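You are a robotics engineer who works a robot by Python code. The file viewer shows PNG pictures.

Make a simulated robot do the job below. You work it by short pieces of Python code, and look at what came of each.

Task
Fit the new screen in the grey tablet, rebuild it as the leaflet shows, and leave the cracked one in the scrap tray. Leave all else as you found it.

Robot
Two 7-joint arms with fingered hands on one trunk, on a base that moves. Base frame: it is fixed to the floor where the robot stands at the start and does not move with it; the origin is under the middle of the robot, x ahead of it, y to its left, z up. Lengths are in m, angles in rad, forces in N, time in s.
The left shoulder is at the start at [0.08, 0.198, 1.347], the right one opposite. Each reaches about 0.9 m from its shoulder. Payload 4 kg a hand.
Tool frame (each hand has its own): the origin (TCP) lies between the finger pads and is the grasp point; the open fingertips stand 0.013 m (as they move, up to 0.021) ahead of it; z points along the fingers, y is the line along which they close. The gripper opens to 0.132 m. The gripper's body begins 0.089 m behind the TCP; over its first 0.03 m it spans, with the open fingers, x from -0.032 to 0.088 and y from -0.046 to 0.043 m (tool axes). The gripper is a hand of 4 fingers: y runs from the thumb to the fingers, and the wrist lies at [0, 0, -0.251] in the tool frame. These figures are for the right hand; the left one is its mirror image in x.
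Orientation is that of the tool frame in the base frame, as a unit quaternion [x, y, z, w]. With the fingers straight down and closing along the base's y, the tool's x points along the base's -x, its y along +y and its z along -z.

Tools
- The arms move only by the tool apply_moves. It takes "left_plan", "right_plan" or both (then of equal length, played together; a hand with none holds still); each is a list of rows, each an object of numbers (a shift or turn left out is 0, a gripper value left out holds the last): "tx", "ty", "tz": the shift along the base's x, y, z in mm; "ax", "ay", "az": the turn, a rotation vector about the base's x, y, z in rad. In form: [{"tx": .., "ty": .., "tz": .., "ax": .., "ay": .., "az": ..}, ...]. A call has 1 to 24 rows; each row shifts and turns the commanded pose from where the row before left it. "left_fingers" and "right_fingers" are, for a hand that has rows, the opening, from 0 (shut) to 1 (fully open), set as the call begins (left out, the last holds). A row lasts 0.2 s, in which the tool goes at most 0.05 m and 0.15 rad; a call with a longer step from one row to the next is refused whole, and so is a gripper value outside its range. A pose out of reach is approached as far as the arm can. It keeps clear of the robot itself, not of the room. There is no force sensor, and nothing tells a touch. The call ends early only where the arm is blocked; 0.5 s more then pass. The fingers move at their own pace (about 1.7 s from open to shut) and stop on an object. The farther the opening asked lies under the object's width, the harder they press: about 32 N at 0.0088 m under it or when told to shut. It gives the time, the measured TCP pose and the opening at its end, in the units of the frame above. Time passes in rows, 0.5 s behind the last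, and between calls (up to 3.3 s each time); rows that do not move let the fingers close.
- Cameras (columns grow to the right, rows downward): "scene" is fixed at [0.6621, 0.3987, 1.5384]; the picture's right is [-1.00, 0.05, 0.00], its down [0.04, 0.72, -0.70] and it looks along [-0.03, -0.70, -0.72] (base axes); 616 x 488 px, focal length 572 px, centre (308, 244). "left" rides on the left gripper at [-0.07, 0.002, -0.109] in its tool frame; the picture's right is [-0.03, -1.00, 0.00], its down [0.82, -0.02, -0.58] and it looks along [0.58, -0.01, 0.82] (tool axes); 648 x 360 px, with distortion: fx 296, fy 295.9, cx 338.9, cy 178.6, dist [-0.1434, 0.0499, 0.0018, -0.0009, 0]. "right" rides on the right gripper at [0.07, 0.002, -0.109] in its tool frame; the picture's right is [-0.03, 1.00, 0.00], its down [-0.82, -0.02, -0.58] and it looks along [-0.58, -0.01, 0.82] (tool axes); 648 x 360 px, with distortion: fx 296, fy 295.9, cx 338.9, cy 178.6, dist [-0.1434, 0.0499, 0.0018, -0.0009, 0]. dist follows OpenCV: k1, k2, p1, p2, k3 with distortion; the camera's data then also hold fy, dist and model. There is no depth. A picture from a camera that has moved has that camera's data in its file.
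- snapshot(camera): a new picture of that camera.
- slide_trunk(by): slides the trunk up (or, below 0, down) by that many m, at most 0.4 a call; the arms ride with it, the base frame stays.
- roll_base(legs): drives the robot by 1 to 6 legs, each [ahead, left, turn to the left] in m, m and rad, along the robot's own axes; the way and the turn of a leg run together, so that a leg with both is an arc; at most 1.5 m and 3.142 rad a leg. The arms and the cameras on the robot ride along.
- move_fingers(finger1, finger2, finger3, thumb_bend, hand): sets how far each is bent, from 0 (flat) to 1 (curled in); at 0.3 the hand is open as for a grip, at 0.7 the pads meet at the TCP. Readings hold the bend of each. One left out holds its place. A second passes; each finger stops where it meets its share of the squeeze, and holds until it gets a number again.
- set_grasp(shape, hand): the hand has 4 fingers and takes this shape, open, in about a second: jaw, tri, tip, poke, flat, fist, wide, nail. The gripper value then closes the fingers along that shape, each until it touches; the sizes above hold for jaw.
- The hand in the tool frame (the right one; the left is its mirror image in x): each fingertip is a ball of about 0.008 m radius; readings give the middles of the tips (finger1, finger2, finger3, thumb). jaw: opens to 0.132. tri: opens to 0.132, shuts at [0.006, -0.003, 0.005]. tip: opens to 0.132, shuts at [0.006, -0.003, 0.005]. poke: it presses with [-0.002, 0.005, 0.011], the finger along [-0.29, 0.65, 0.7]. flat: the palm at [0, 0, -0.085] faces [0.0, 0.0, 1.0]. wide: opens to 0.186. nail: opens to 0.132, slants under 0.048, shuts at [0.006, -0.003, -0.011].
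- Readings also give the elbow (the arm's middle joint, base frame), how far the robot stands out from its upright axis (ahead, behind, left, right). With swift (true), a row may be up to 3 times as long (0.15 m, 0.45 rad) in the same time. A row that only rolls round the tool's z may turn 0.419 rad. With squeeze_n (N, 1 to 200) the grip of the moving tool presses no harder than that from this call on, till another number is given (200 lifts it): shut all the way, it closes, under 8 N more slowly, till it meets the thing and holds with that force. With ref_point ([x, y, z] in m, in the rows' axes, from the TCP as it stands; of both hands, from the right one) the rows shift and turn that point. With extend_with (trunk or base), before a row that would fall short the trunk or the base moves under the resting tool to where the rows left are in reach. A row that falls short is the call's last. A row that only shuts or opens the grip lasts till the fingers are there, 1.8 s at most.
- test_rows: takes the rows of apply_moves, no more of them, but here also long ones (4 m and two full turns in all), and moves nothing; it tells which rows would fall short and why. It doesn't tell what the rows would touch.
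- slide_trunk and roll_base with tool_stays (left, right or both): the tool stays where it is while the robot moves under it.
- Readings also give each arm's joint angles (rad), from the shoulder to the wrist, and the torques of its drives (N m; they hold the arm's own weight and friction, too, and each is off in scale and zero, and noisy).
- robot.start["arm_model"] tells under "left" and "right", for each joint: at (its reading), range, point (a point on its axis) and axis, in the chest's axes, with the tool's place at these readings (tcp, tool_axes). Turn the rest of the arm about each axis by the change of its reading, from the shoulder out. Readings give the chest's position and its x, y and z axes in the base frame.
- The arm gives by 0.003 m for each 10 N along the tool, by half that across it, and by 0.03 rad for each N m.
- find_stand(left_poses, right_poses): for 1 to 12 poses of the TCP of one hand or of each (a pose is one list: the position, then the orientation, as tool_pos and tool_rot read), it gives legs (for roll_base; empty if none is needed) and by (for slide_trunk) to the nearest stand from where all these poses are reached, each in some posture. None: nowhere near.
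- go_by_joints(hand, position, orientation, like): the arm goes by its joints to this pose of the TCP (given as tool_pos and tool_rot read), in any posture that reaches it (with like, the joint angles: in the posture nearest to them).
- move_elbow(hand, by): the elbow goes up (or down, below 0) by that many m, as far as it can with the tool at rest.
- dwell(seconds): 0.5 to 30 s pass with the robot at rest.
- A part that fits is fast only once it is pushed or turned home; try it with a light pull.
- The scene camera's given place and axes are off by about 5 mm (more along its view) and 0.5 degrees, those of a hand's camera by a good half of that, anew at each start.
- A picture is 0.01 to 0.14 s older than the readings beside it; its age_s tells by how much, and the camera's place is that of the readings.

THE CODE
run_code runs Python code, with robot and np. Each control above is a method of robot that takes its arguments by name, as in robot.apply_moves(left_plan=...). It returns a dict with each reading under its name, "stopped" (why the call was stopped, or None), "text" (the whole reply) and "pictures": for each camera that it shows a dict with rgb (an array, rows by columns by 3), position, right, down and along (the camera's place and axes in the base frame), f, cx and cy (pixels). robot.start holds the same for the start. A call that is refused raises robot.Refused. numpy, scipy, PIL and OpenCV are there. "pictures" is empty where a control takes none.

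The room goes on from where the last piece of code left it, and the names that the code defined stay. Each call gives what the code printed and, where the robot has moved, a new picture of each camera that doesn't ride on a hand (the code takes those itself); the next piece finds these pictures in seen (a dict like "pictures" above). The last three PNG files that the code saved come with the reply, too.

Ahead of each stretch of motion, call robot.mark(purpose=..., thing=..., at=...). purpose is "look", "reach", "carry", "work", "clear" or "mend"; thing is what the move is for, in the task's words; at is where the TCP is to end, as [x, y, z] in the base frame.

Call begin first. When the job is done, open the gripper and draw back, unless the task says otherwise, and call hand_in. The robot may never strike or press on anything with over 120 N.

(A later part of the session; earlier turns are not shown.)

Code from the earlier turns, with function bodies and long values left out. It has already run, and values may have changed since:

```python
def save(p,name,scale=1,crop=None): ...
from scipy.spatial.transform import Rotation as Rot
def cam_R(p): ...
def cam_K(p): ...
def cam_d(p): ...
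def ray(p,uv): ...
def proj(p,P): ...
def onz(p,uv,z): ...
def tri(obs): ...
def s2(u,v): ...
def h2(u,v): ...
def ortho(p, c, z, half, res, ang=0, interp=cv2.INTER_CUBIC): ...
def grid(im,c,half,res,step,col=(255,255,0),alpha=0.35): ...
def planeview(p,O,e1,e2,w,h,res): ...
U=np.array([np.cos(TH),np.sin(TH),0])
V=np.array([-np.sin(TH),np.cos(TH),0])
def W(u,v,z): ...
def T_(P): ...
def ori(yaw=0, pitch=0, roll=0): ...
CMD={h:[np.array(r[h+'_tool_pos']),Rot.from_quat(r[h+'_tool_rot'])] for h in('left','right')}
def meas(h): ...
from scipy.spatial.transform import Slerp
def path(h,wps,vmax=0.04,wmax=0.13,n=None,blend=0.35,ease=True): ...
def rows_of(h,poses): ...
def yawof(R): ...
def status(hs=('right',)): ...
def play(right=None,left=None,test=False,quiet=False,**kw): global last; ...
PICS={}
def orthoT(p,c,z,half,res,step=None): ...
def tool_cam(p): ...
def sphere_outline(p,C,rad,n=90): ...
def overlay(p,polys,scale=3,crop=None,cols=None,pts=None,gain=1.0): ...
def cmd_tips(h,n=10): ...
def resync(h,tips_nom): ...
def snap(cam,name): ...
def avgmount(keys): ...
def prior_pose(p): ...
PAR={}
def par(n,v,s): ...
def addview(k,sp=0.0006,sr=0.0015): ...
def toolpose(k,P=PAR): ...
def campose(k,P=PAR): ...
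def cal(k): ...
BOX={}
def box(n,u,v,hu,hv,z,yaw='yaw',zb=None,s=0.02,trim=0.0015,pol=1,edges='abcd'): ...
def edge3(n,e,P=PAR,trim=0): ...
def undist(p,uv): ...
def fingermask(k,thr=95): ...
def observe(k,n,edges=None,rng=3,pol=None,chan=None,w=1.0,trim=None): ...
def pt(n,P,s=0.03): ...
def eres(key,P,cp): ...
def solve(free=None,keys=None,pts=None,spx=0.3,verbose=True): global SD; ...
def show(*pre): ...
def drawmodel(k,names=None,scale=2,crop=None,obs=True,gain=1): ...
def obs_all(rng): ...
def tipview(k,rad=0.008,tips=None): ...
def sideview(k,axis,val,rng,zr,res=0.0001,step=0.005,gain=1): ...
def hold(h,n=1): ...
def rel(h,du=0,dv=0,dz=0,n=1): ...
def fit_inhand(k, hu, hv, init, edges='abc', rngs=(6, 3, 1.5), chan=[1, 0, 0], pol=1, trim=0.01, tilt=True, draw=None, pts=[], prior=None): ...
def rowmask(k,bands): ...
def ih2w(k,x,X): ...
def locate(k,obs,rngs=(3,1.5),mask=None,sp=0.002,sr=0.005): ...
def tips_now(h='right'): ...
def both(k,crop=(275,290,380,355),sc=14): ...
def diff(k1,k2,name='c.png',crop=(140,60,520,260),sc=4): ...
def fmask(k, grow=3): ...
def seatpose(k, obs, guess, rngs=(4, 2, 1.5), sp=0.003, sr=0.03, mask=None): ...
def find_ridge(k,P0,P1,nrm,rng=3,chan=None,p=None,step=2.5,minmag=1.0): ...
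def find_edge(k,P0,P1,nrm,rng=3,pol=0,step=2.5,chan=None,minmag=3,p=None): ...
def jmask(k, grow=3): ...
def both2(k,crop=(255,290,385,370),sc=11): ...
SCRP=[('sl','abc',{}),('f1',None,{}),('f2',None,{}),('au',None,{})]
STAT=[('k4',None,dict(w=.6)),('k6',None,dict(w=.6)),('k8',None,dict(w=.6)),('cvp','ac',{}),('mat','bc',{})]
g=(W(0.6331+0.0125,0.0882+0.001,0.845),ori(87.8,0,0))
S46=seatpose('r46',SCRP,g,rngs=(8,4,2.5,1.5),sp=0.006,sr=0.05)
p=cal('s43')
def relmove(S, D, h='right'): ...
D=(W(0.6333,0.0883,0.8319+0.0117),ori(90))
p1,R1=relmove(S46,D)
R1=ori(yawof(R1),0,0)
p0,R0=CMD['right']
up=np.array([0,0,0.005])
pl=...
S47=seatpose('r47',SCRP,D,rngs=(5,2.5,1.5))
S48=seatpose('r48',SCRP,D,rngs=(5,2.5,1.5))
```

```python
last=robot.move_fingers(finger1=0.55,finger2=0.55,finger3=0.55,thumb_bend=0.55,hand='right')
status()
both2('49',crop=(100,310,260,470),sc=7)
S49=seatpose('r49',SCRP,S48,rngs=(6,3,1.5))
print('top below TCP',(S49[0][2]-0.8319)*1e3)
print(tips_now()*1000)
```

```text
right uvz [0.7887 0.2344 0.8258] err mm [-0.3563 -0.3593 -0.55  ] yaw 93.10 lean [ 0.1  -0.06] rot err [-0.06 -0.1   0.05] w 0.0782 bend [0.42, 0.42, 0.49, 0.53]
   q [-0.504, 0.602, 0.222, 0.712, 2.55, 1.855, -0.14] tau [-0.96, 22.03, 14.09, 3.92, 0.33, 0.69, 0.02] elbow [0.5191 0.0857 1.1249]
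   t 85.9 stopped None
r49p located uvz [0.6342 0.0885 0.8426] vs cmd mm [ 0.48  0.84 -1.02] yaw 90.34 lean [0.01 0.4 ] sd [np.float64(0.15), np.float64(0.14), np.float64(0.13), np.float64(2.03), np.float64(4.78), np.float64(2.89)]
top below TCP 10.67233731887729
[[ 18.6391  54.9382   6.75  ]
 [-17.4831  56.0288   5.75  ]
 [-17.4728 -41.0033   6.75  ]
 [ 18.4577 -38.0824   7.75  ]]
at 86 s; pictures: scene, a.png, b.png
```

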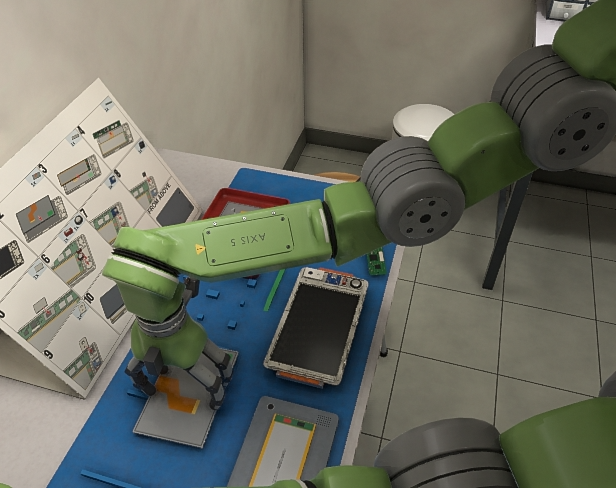

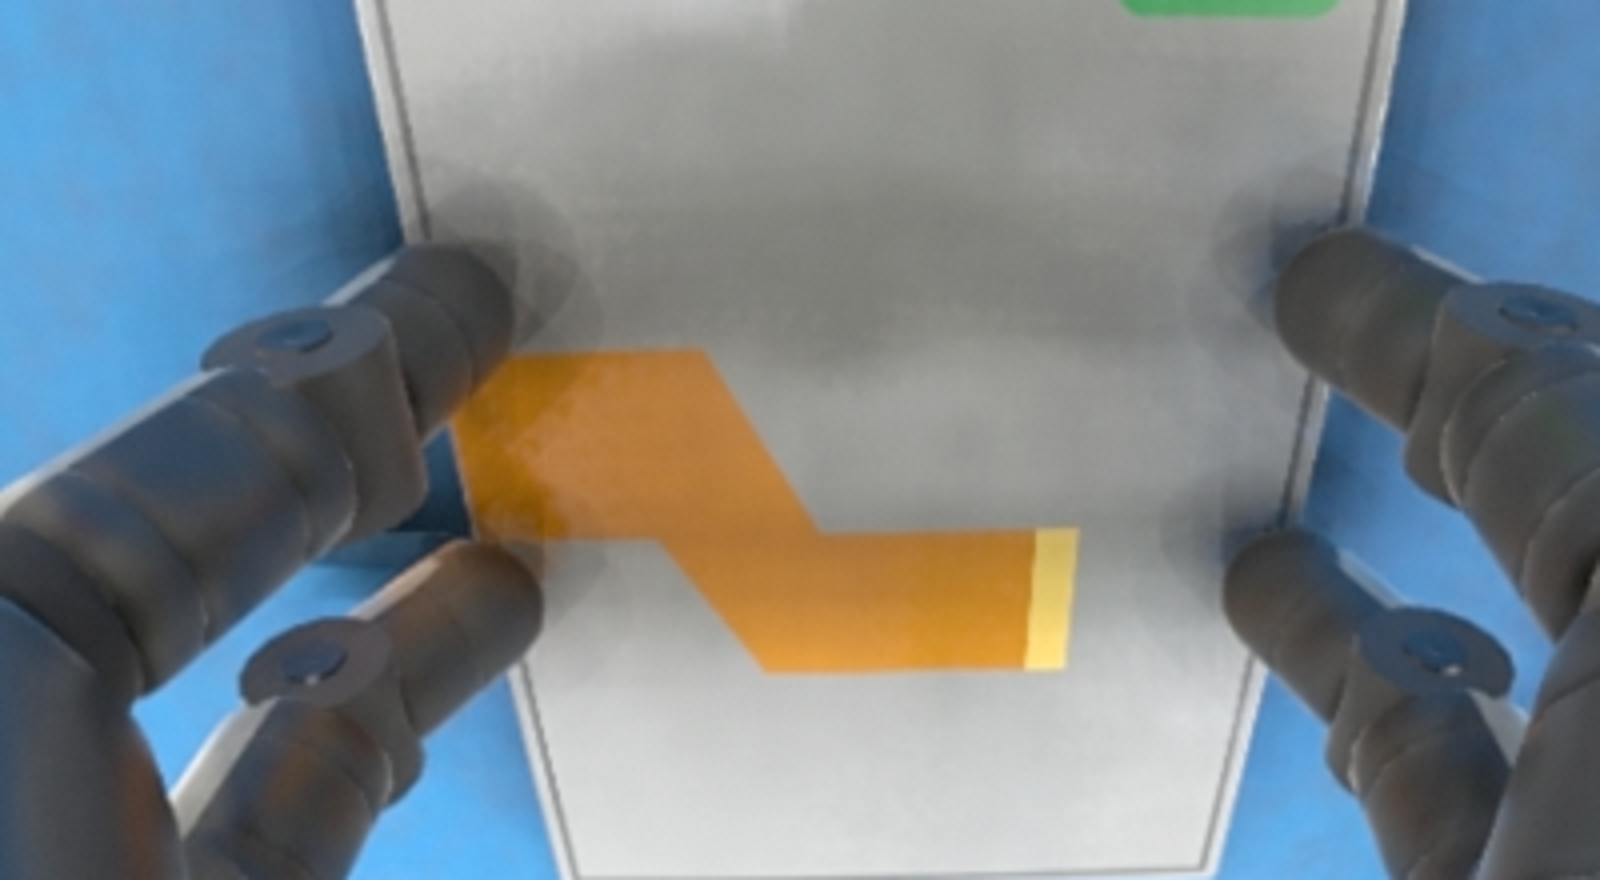

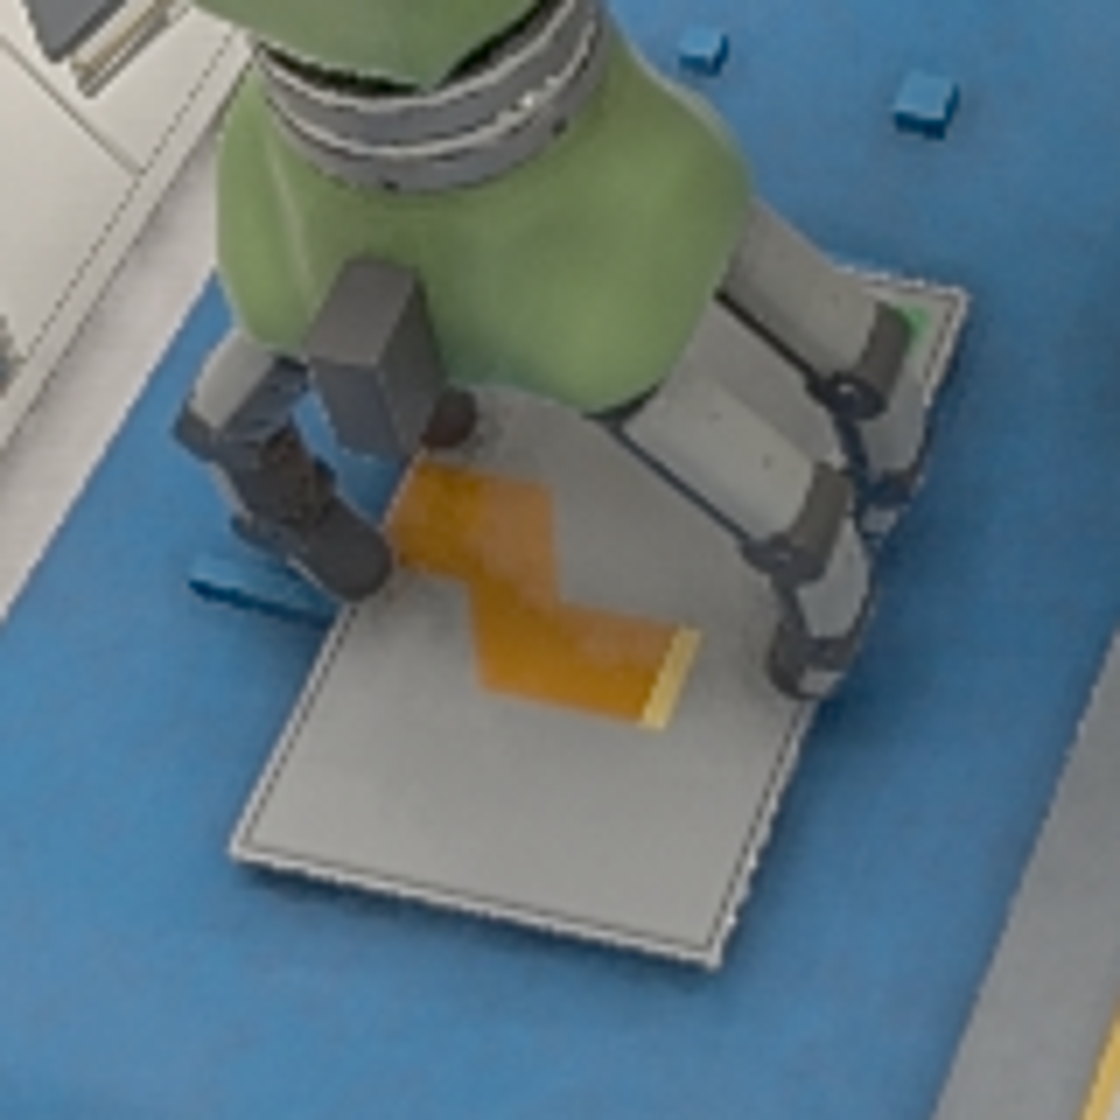

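```python
g=(W(0.6405,0.0882,0.8442),ori(90))
S49=seatpose('r49',SCRP,g,rngs=(6,3,1.5),sp=0.005)
print('top below TCP',(S49[0][2]-0.8319)*1e3)
save(drawmodel('r49p',['sl','f1','f2','au'],scale=3,crop=(130,0,530,300)),'c.png')
robot.mark(purpose='carry',thing='new screen',at=list(S49[0]))
p0,R0=CMD['right']
play([(p0+[0,0,z],R0) for z in (0.002,0.006,0.012,0.02)])
both2('50',crop=(100,310,260,470),sc=7)
S50=seatpose('r50',SCRP,S49,rngs=(6,3,1.5))
print('top below TCP',(S50[0][2]-0.8319)*1e3)
print(tips_now()*1000)
```

```text
r49p located uvz [0.6397 0.0876 0.8443] vs cmd mm [-0.79 -0.58  0.09] yaw 89.86 lean [ 0.55 -0.28] sd [np.float64(0.11), np.float64(0.09), np.float64(0.12), np.float64(1.72), np.float64(3.49), np.float64(1.17)]
top below TCP 12.390985350661744
right uvz [0.7894 0.234  0.8448] err mm [ 0.4076 -0.7286 -1.55  ] yaw 92.94 lean [-0.13 -0.19] rot err [-0.19  0.13 -0.11] w 0.0782 bend [0.41, 0.41, 0.5, 0.54]
   q [-0.504, 0.572, 0.278, 0.744, 2.51, 1.943, -0.183] tau [-0.72, 25.49, 17.88, 5.39, -0.09, 0.08, -0.01] elbow [0.5161 0.0866 1.1266]
   t 87.2 stopped None
r50p located uvz [0.6414 0.0876 0.8443] vs cmd mm [ 1.73 -0.02 -0.01] yaw 89.80 lean [ 0.79 -0.53] sd [np.float64(0.11), np.float64(0.09), np.float64(0.12), np.float64(1.72), np.float64(3.46), np.float64(1.16)]
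top below TCP 12.380751297888736
[[ 18.5635  56.834    5.75  ]
 [-17.5487  56.8807   5.75  ]
 [-17.5484 -39.1075   6.75  ]
 [ 18.5059 -36.1183   7.75  ]]
at 87 s; pictures: scene, c.png, a.png, b.png
```

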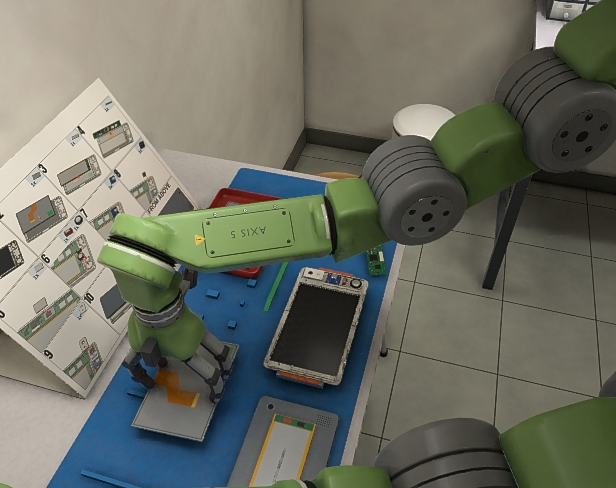

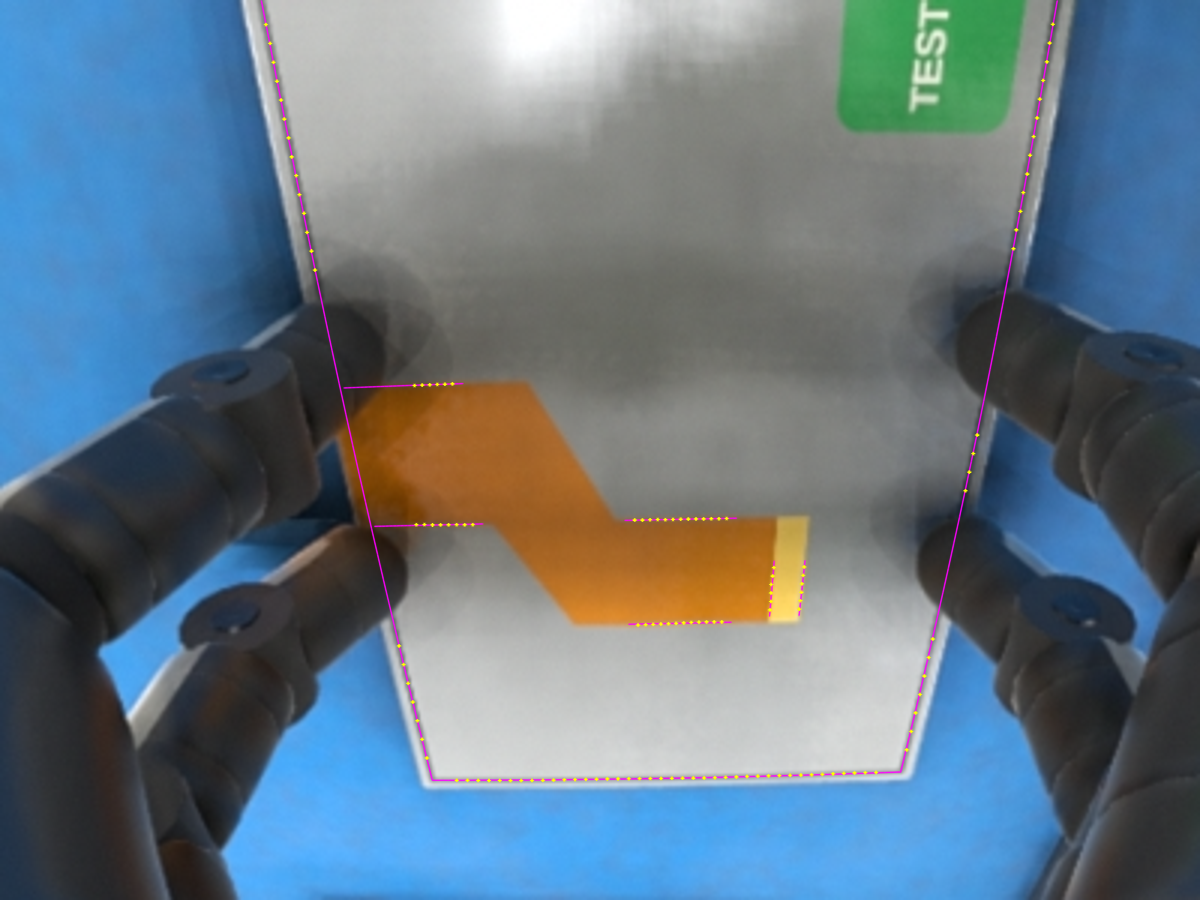

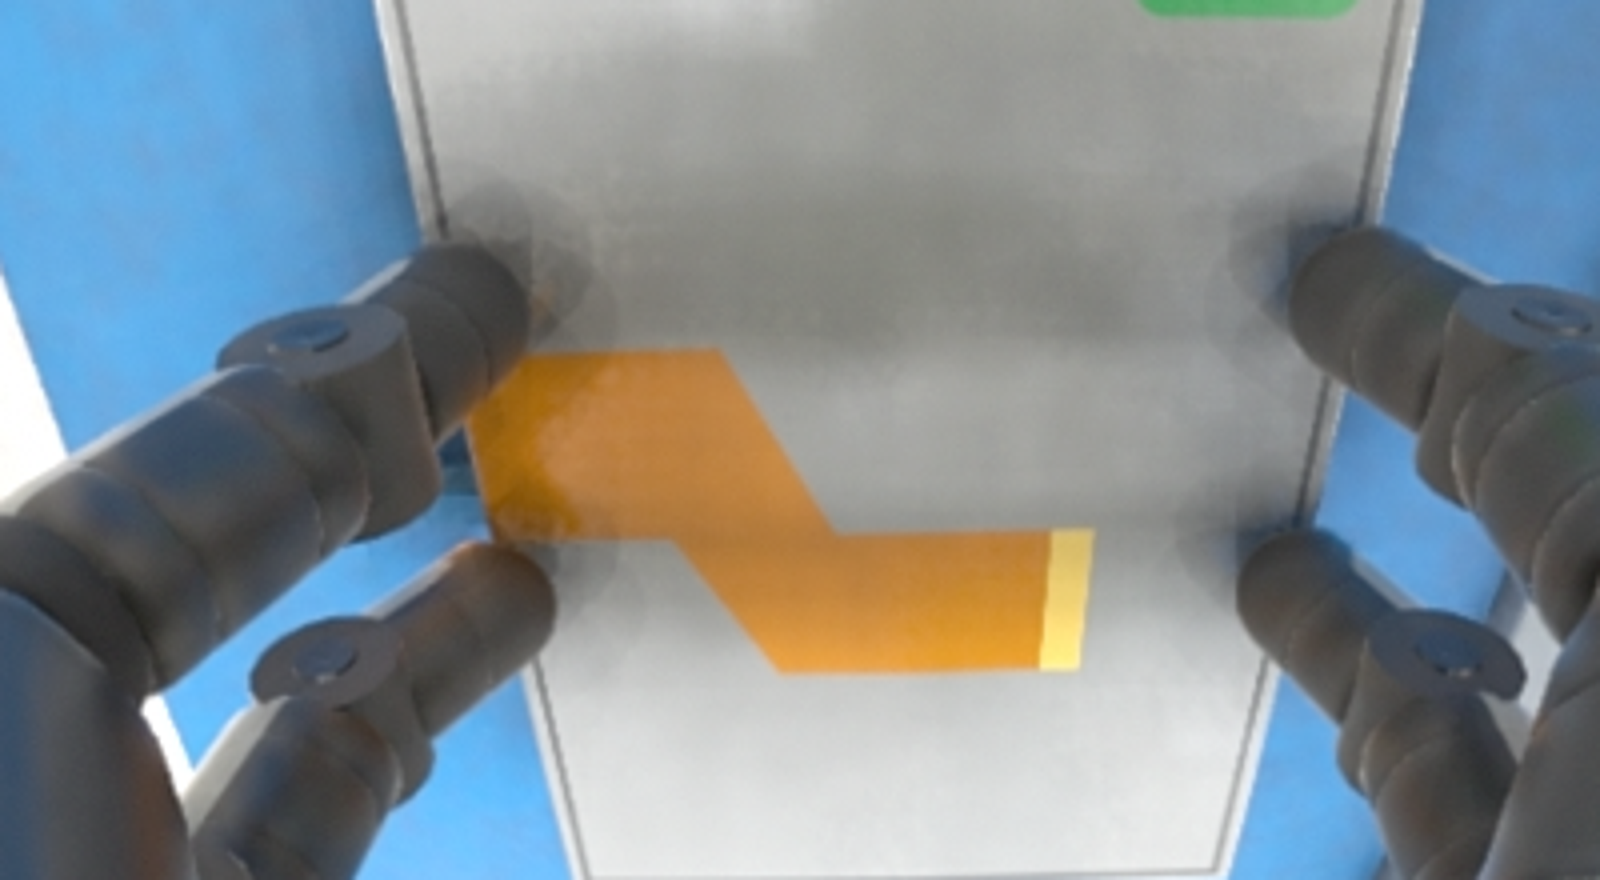

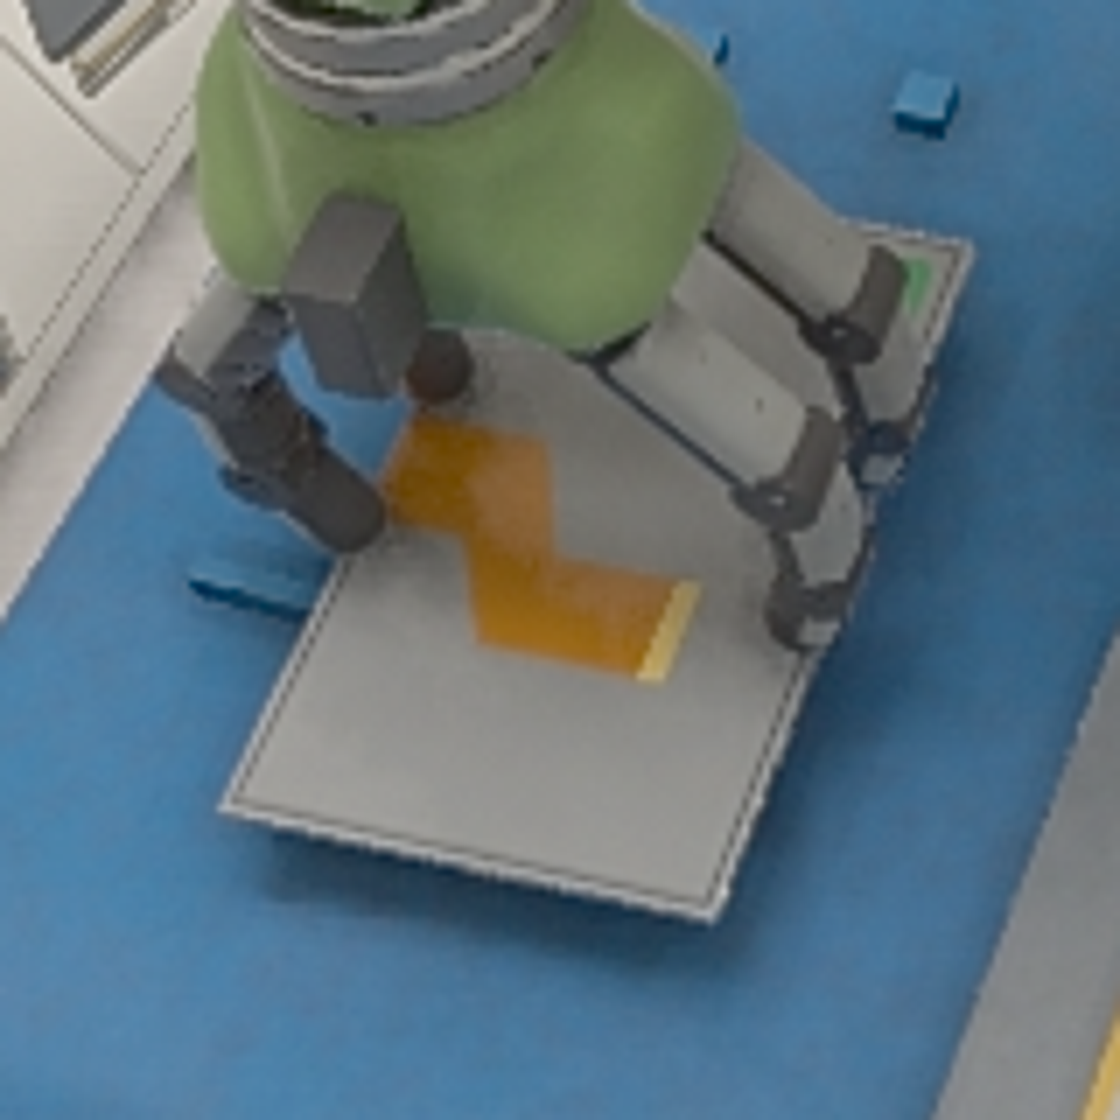

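```python
p0,R0=CMD['right'];u0=T_(p0)
R2=ori(89.9,0.8,-0.4)
tgt=W(0.6418,0.0878,0.857)
robot.mark(purpose='carry',thing='new screen',at=list(S50[0]))
pl=path('right',[(W(u0[0]-0.01,u0[1]-0.01,0.872),R0),(W(0.652,0.098,0.875),R2),(tgt,R2)],vmax=0.018)
print(len(pl))
play(pl)
both2('51')
S51=seatpose('r51',SCRP,S50,rngs=(6,3,1.5))
print(tips_now()*1000)
L51=locate('r51',STAT)
save(drawmodel('r51',['k4','k6','k8','cvp','mat','frm'],scale=2),'c.png')
```

```text
16
right uvz [0.6399 0.0861 0.8565] err mm [-1.9308 -1.6779 -0.5   ] yaw 89.92 lean [ 0.75 -0.53] rot err [-0.13  0.05  0.01] w 0.0782 bend [0.41, 0.41, 0.5, 0.55]
   q [-0.347, -0.339, 0.763, 1.438, 2.25, 2.353, -0.536] tau [0.05, 10.9, 15.11, 5.07, -0.12, 0.02, 0.01] elbow [ 0.3485 -0.0138  1.0559]
   t 90.8 stopped None
r51p located uvz [0.6416 0.0876 0.8443] vs cmd mm [ 0.13 -0.02  0.05] yaw 89.80 lean [ 0.75 -0.55] sd [np.float64(0.11), np.float64(0.09), np.float64(0.12), np.float64(1.71), np.float64(3.42), np.float64(1.15)]
[[ 18.5336  56.9107   5.4343]
 [-17.49    56.9176   5.4836]
 [-17.2908 -39.0374   6.326 ]
 [ 18.7061 -36.0547   7.4349]]
r51 located uvz [0.6417 0.0873 0.8563] vs cmd mm [-0.14 -0.53 -0.69] yaw 89.85 lean [ 0.69 -0.62] sd [np.float64(0.23), np.float64(0.16), np.float64(0.13), np.float64(1.15), np.float64(1.86), np.float64(0.74)]
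at 91 s; pictures: scene, a.png, b.png, c.png
```

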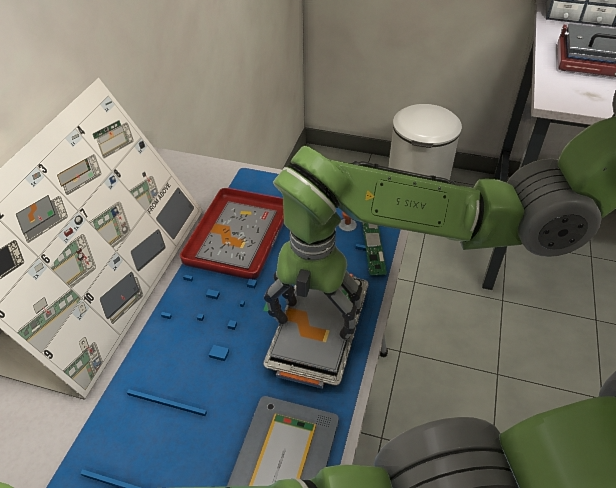

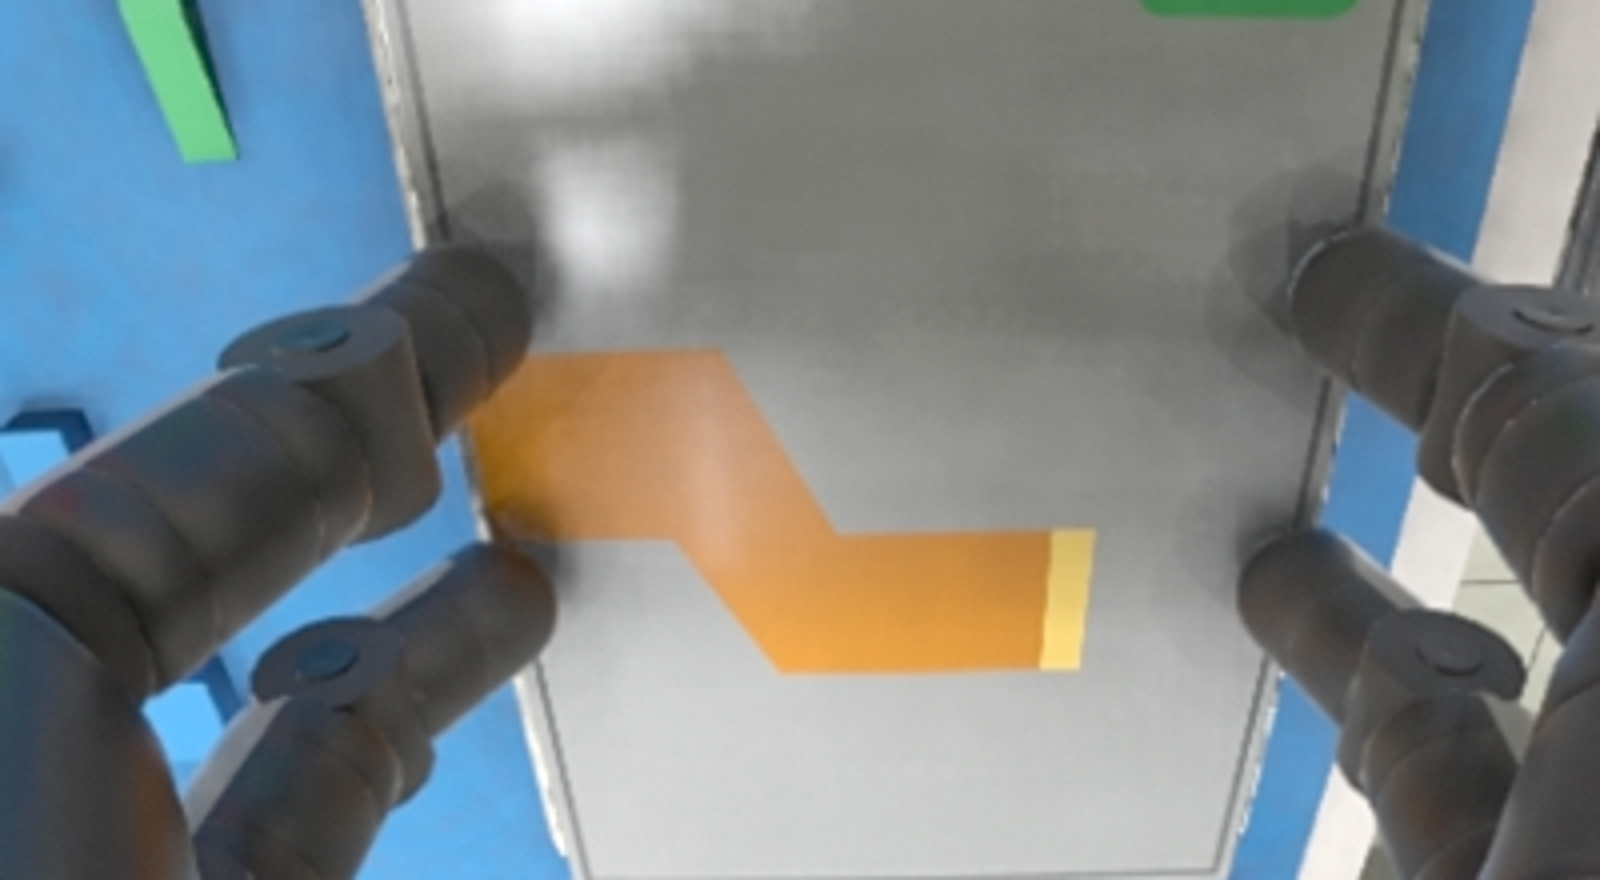

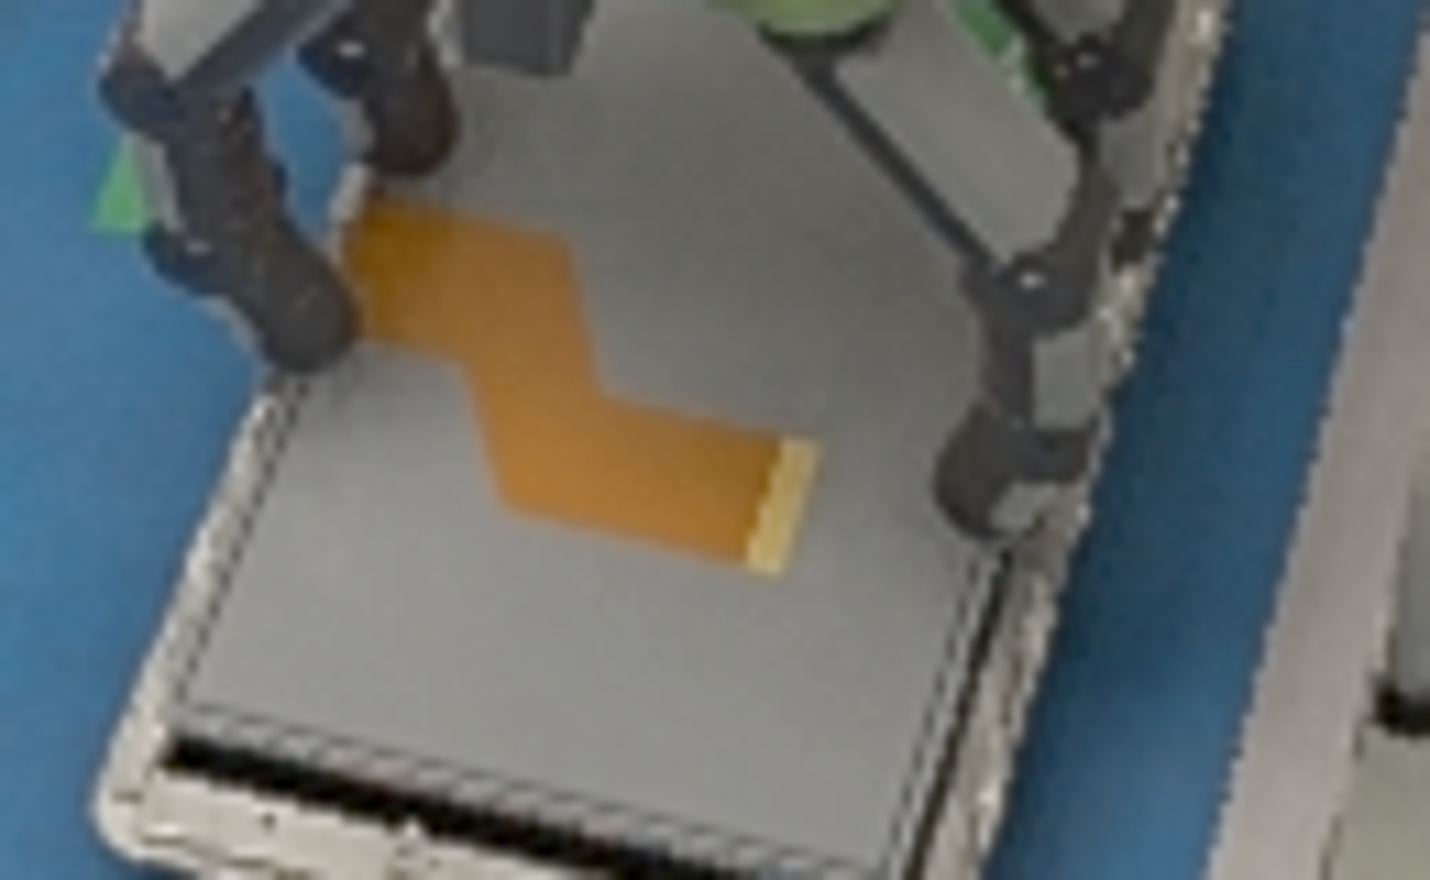

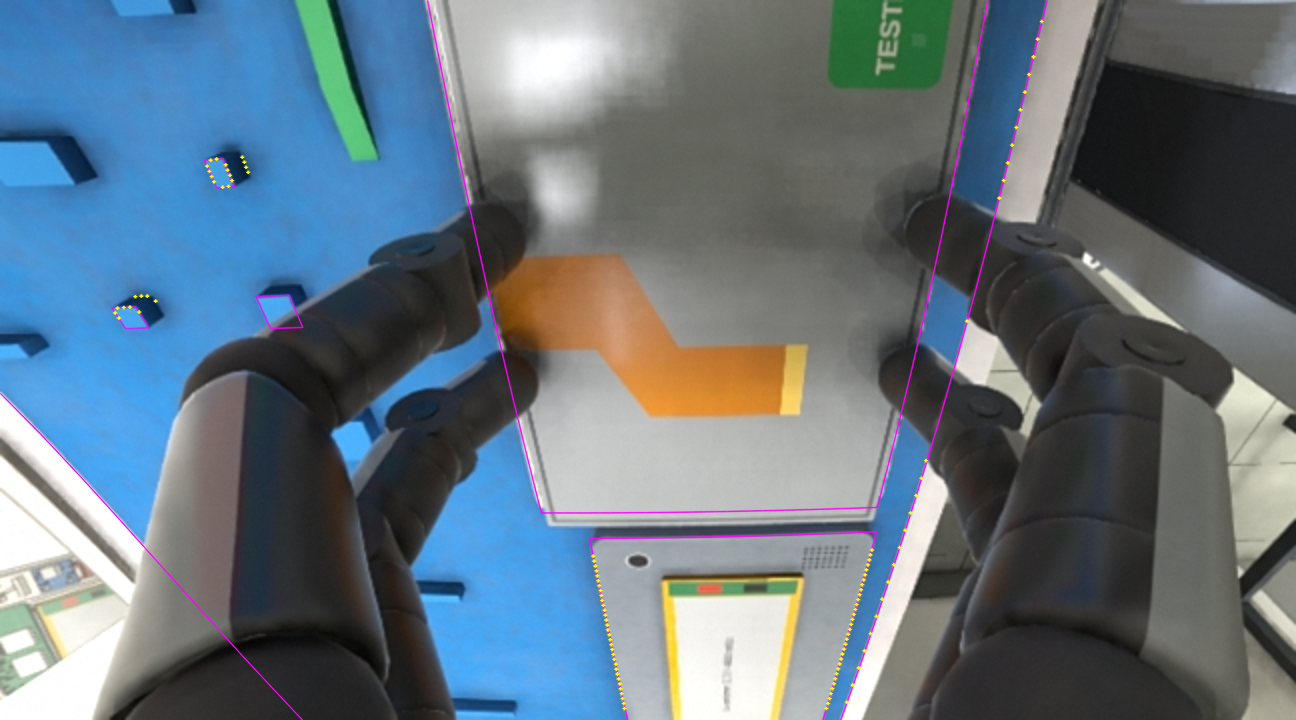

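```python
p0,R0=CMD['right']
d=S51[0]-L51[0]
pl=path('right',[(p0+np.r_[d[:2],-0.008],R0)],vmax=0.004)
play(pl)
both2('52')
S52=seatpose('r52',SCRP,S51,rngs=(3,1.5))
L52=locate('r52',STAT+[('frm','ac',{})])
print('to seat mm',T_(S52[0]-L52[0])*1e3)
save(drawmodel('r52',['k4','k6','k8','cvp','mat','frm'],scale=2),'c.png')
print([k for k in PICS if k[0]=='s'])
```

```text
right uvz [0.6406 0.0879 0.8477] err mm [-1.0796 -0.2393 -1.3   ] yaw 89.92 lean [ 0.65 -0.46] rot err [-0.07  0.15  0.01] w 0.0782 bend [0.41, 0.41, 0.5, 0.55]
   q [-0.347, -0.326, 0.733, 1.435, 2.274, 2.318, -0.511] tau [0.21, 10.81, 15.02, 5.44, 0.01, -0.06, 0.09] elbow [ 0.3498 -0.0148  1.0538]
   t 91.9 stopped None
r52p located uvz [0.6416 0.0876 0.8443] vs cmd mm [ 0.01  0.04 -0.03] yaw 89.81 lean [ 0.74 -0.6 ] sd [np.float64(0.11), np.float64(0.09), np.float64(0.12), np.float64(1.71), np.float64(3.44), np.float64(1.16)]
r52 located uvz [0.6414 0.0872 0.8471] vs cmd mm [-0.3  -0.92 -1.87] yaw 89.88 lean [ 0.86 -0.44] sd [np.float64(0.1), np.float64(0.14), np.float64(0.1), np.float64(1.02), np.float64(1.05), np.float64(0.5)]
to seat mm [ 0.1711  0.427  -2.8313]
['s0', 's3', 's4', 's5', 's6', 's7', 's11', 's13', 's13b', 's14', 's15', 's16', 's17', 's18', 's19', 's23', 's24', 's25', 's26', 's27', 's28', 's29', 's30', 's31', 's32', 's33', 's34', 's34b', 's35', 's36', 's37', 's38', 's39', 's40', 's40b', 's41', 's42', 's43', 's44', 's45', 's46', 's47', 's48', 's49', 's50', 's51', 's52']
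at 92 s; pictures: scene, a.png, b.png, c.png
```

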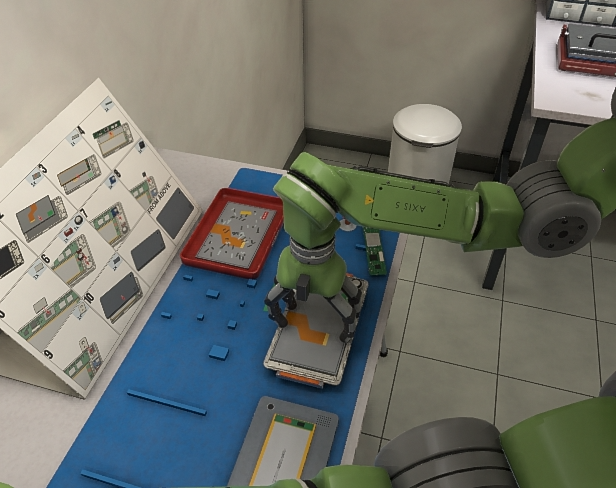

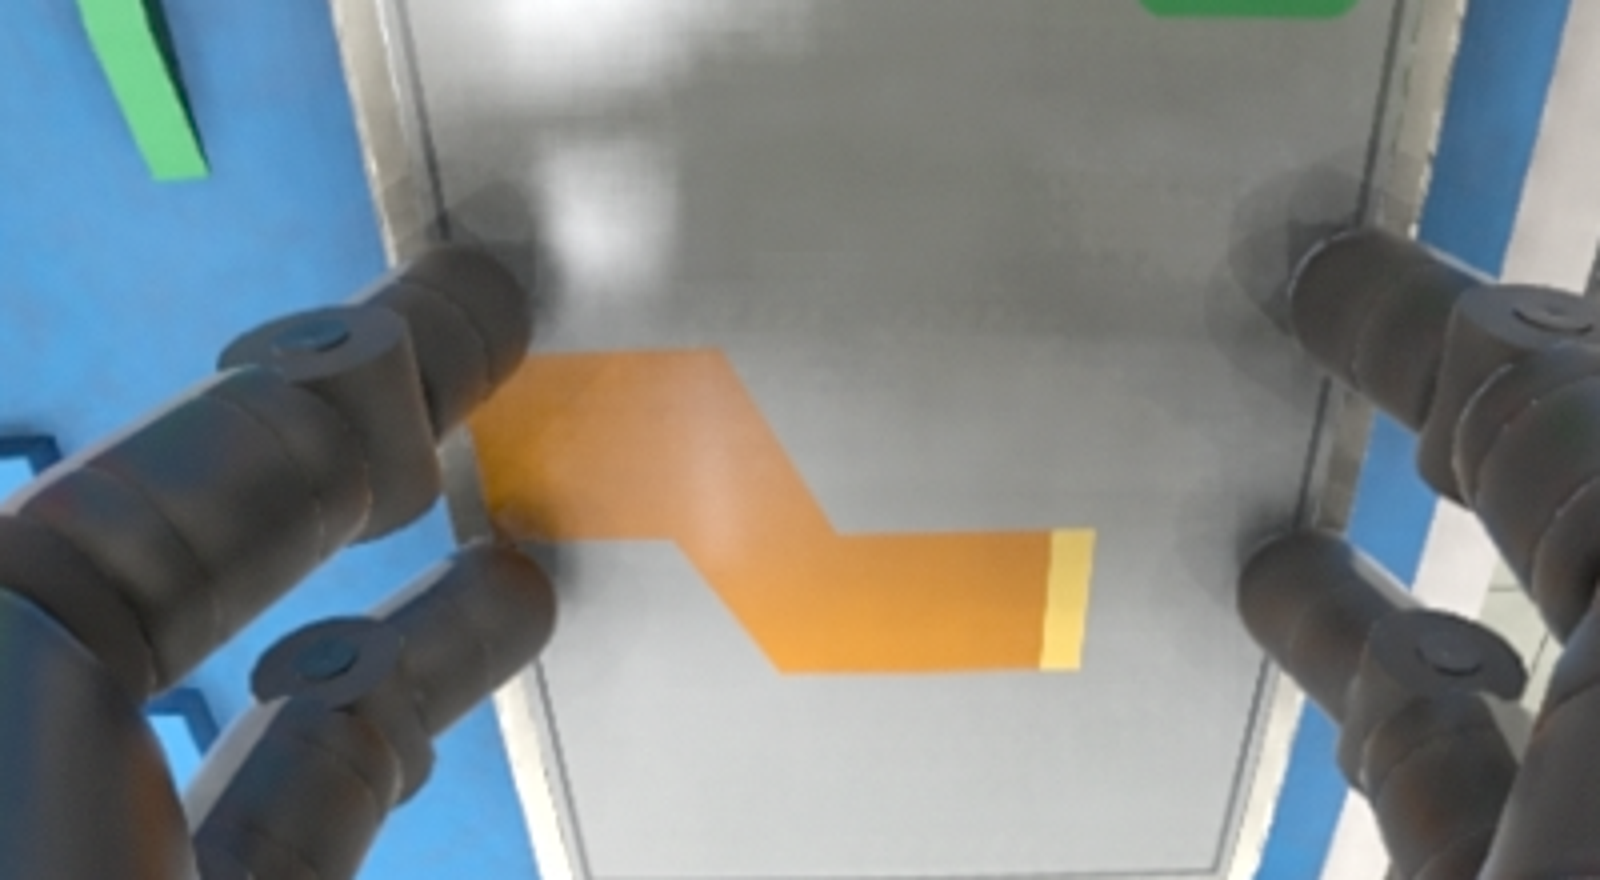

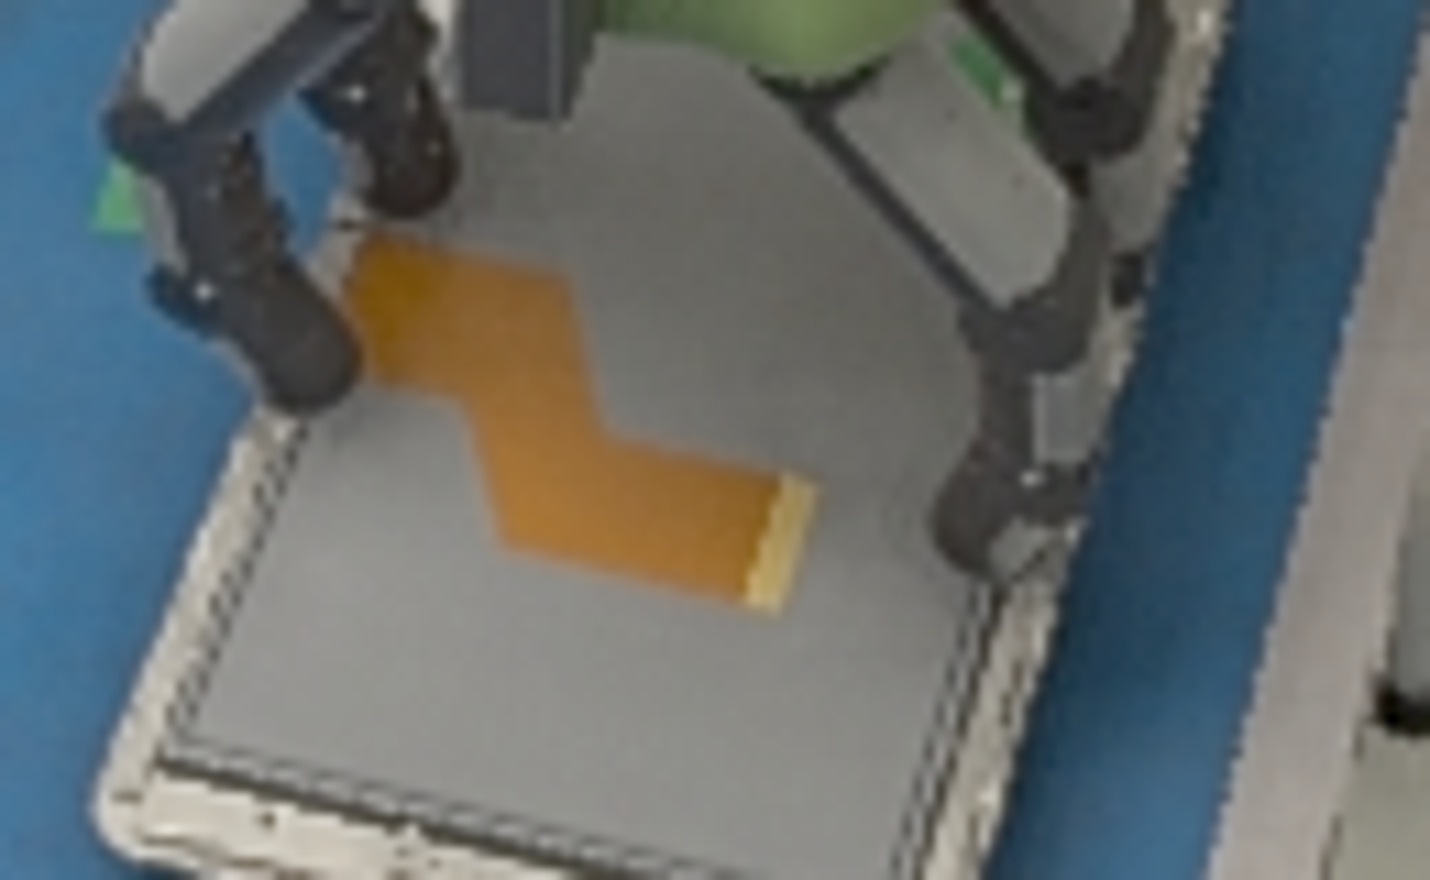

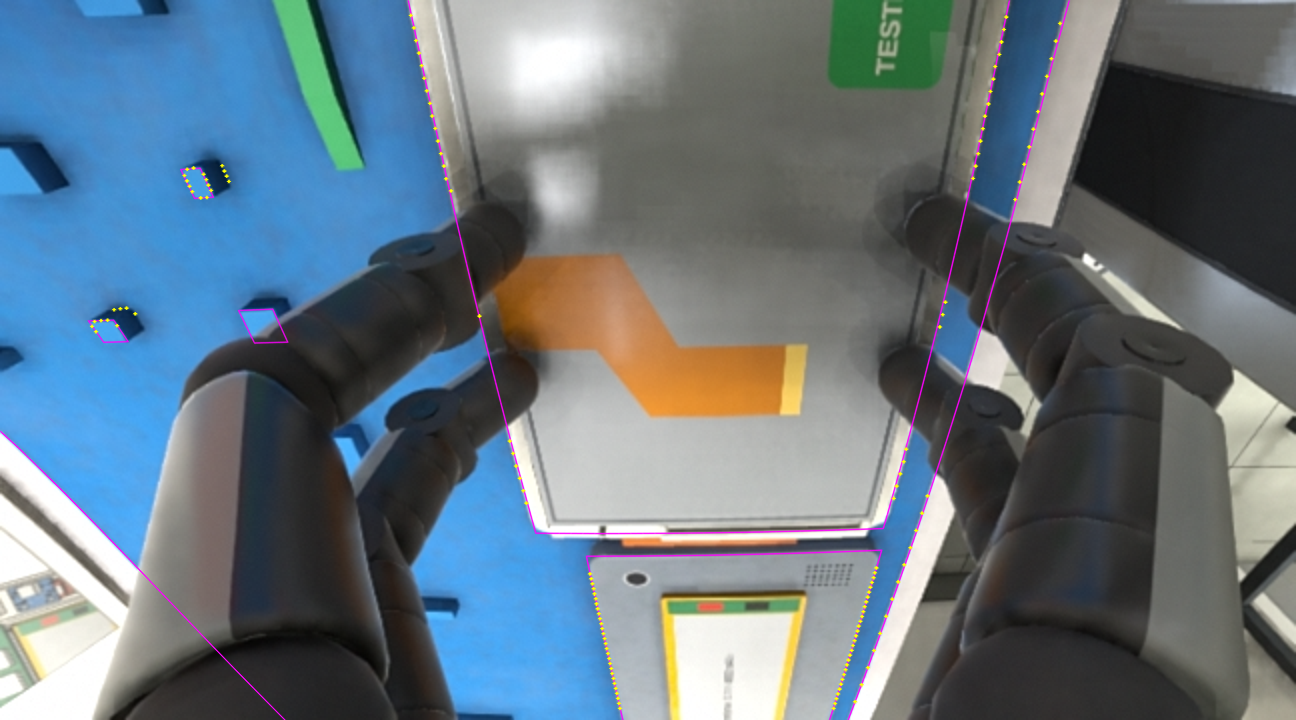

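```python
def edge_offs(k,obs,dz=0,rng=2.0,shift=(0,0)):
    # in-plane offsets (mm, along +u for a/c edges, +v for b/d edges) of model edges as seen in picture k, at model height + dz
    p=cal(k);out={}
    for n,es,kw in obs:
        B=BOX[n]
        for e in (es or B['edges']):
            P0,P1,nr=edge3(n,e,trim=B['trim']);s=W(shift[0],shift[1],dz);P0=P0+s;P1=P1+s
            uv=find_edge(k,P0,P1,nr,rng,kw.get('pol',B['pol']),chan=kw.get('chan',B.get('chan')),p=p)
            if len(uv)<3: continue
            X=np.array([onz(p,q,P0[2]) for q in uv]).reshape(-1,3);ax=U if e in 'ac' else V
            d=(P1-P0)/np.linalg.norm(P1-P0);r=(X-P0)-np.outer((X-P0)@d,d)
            out[n+e]=(round(float(np.median(r@ax))*1e3+(shift[0] if e in 'ac' else shift[1])*1e3,2),len(uv))
    return out
for k in ('s29','s30','s31','s32','s33','s34'):
    print(k,edge_offs(k,SCRP))
print('s52',edge_offs('s52',SCRP,dz=0.00283))
print('s51',edge_offs('s51',SCRP,dz=0.012))
```

```text
s29 {'sla': (2.25, 30), 'slb': (2.65, 24), 'slc': (-2.41, 31), 'f1b': (-0.23, 4), 'f1d': (0.0, 4), 'f2b': (-0.15, 4), 'f2d': (0.26, 4)}
s30 {'sla': (2.25, 30), 'slb': (2.65, 24), 'slc': (-2.41, 31), 'f1b': (-0.22, 4), 'f1d': (0.02, 4), 'f2b': (-0.14, 4), 'f2d': (0.22, 4)}
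s31 {'sla': (1.43, 26), 'slb': (2.57, 24), 'slc': (-2.15, 20), 'f1b': (-0.02, 4), 'f1d': (0.08, 4), 'f2b': (-0.08, 4), 'f2d': (0.24, 4)}
s32 {'sla': (0.48, 27), 'slb': (2.58, 24), 'slc': (-1.67, 23), 'f1b': (-0.16, 4), 'f1d': (-0.02, 4), 'f2b': (-0.02, 4), 'f2d': (0.2, 4)}
s33 {'sla': (0.29, 25), 'slb': (2.57, 24), 'slc': (-2.11, 21), 'f1b': (-0.24, 4), 'f1d': (-0.09, 3), 'f2b': (-0.11, 4), 'f2d': (0.27, 4)}
s34 {'sla': (2.06, 29), 'slb': (2.58, 24), 'slc': (-2.32, 25), 'f1d': (-1.16, 3), 'f2b': (0.03, 4)}
s52 {'sla': (0.21, 27), 'slc': (0.95, 13), 'f1b': (-0.71, 4), 'f1d': (-0.36, 4), 'f2b': (-0.67, 4), 'f2d': (-0.55, 4)}
s51 {'sla': (0.04, 25), 'slb': (-0.71, 24), 'slc': (0.68, 17), 'f1b': (-0.55, 4), 'f1d': (-0.27, 4), 'f2b': (-0.34, 4), 'f2d': (-0.25, 4)}
at 92 s; pictures: none, as the robot has not moved
```

```python
p0,R0=CMD['right']
q=p0+W(0.0002,0.0007,0)
play([(q,R0),(q+[0,0,-0.0007],R0),(q+[0,0,-0.002],R0)])
both2('53')
S53=seatpose('r53',SCRP,S52,rngs=(3,1.5))
L53=locate('r53',STAT+[('frm','ac',{})])
dd=T_(S53[0]-L53[0]);print('to seat mm',dd*1e3)
print('s53',edge_offs('s53',SCRP,dz=-dd[2]))
print(tips_now()*1000)
```

```text
right uvz [0.6408 0.0865 0.8472] err mm [-1.1025 -2.36    0.2   ] yaw 89.92 lean [ 0.75 -0.53] rot err [-0.13  0.05  0.01] w 0.0782 bend [0.41, 0.41, 0.5, 0.55]
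   q [-0.349, -0.325, 0.728, 1.435, 2.279, 2.309, -0.503] tau [0.07, 11.03, 14.22, 5.23, 0.46, 0.15, -0.03] elbow [ 0.3506 -0.0145  1.0534]
   t 92.9 stopped None
r53p located uvz [0.6417 0.0877 0.8443] vs cmd mm [ 0.13  0.05 -0.02] yaw 89.82 lean [ 0.69 -0.81] sd [np.float64(0.11), np.float64(0.09), np.float64(0.12), np.float64(1.73), np.float64(3.51), np.float64(1.17)]
r53 located uvz [0.6412 0.0882 0.8457] vs cmd mm [-0.68 -0.58 -1.32] yaw 89.83 lean [ 0.92 -0.39] sd [np.float64(0.1), np.float64(0.14), np.float64(0.1), np.float64(1.0), np.float64(1.02), np.float64(0.5)]
to seat mm [ 0.4747 -0.5562 -1.4021]
s53 {'sla': (1.41, 27), 'slc': (0.63, 18), 'f1b': (0.38, 3), 'f1d': (0.61, 4), 'f2b': (0.25, 4), 'f2d': (0.38, 4)}
[[ 18.6568  56.9133   5.5352]
 [-17.3344  57.016    5.6834]
 [-17.3901 -39.0616   6.5257]
 [ 18.6412 -35.9874   7.4335]]
at 93 s; pictures: scene, a.png, b.png
```

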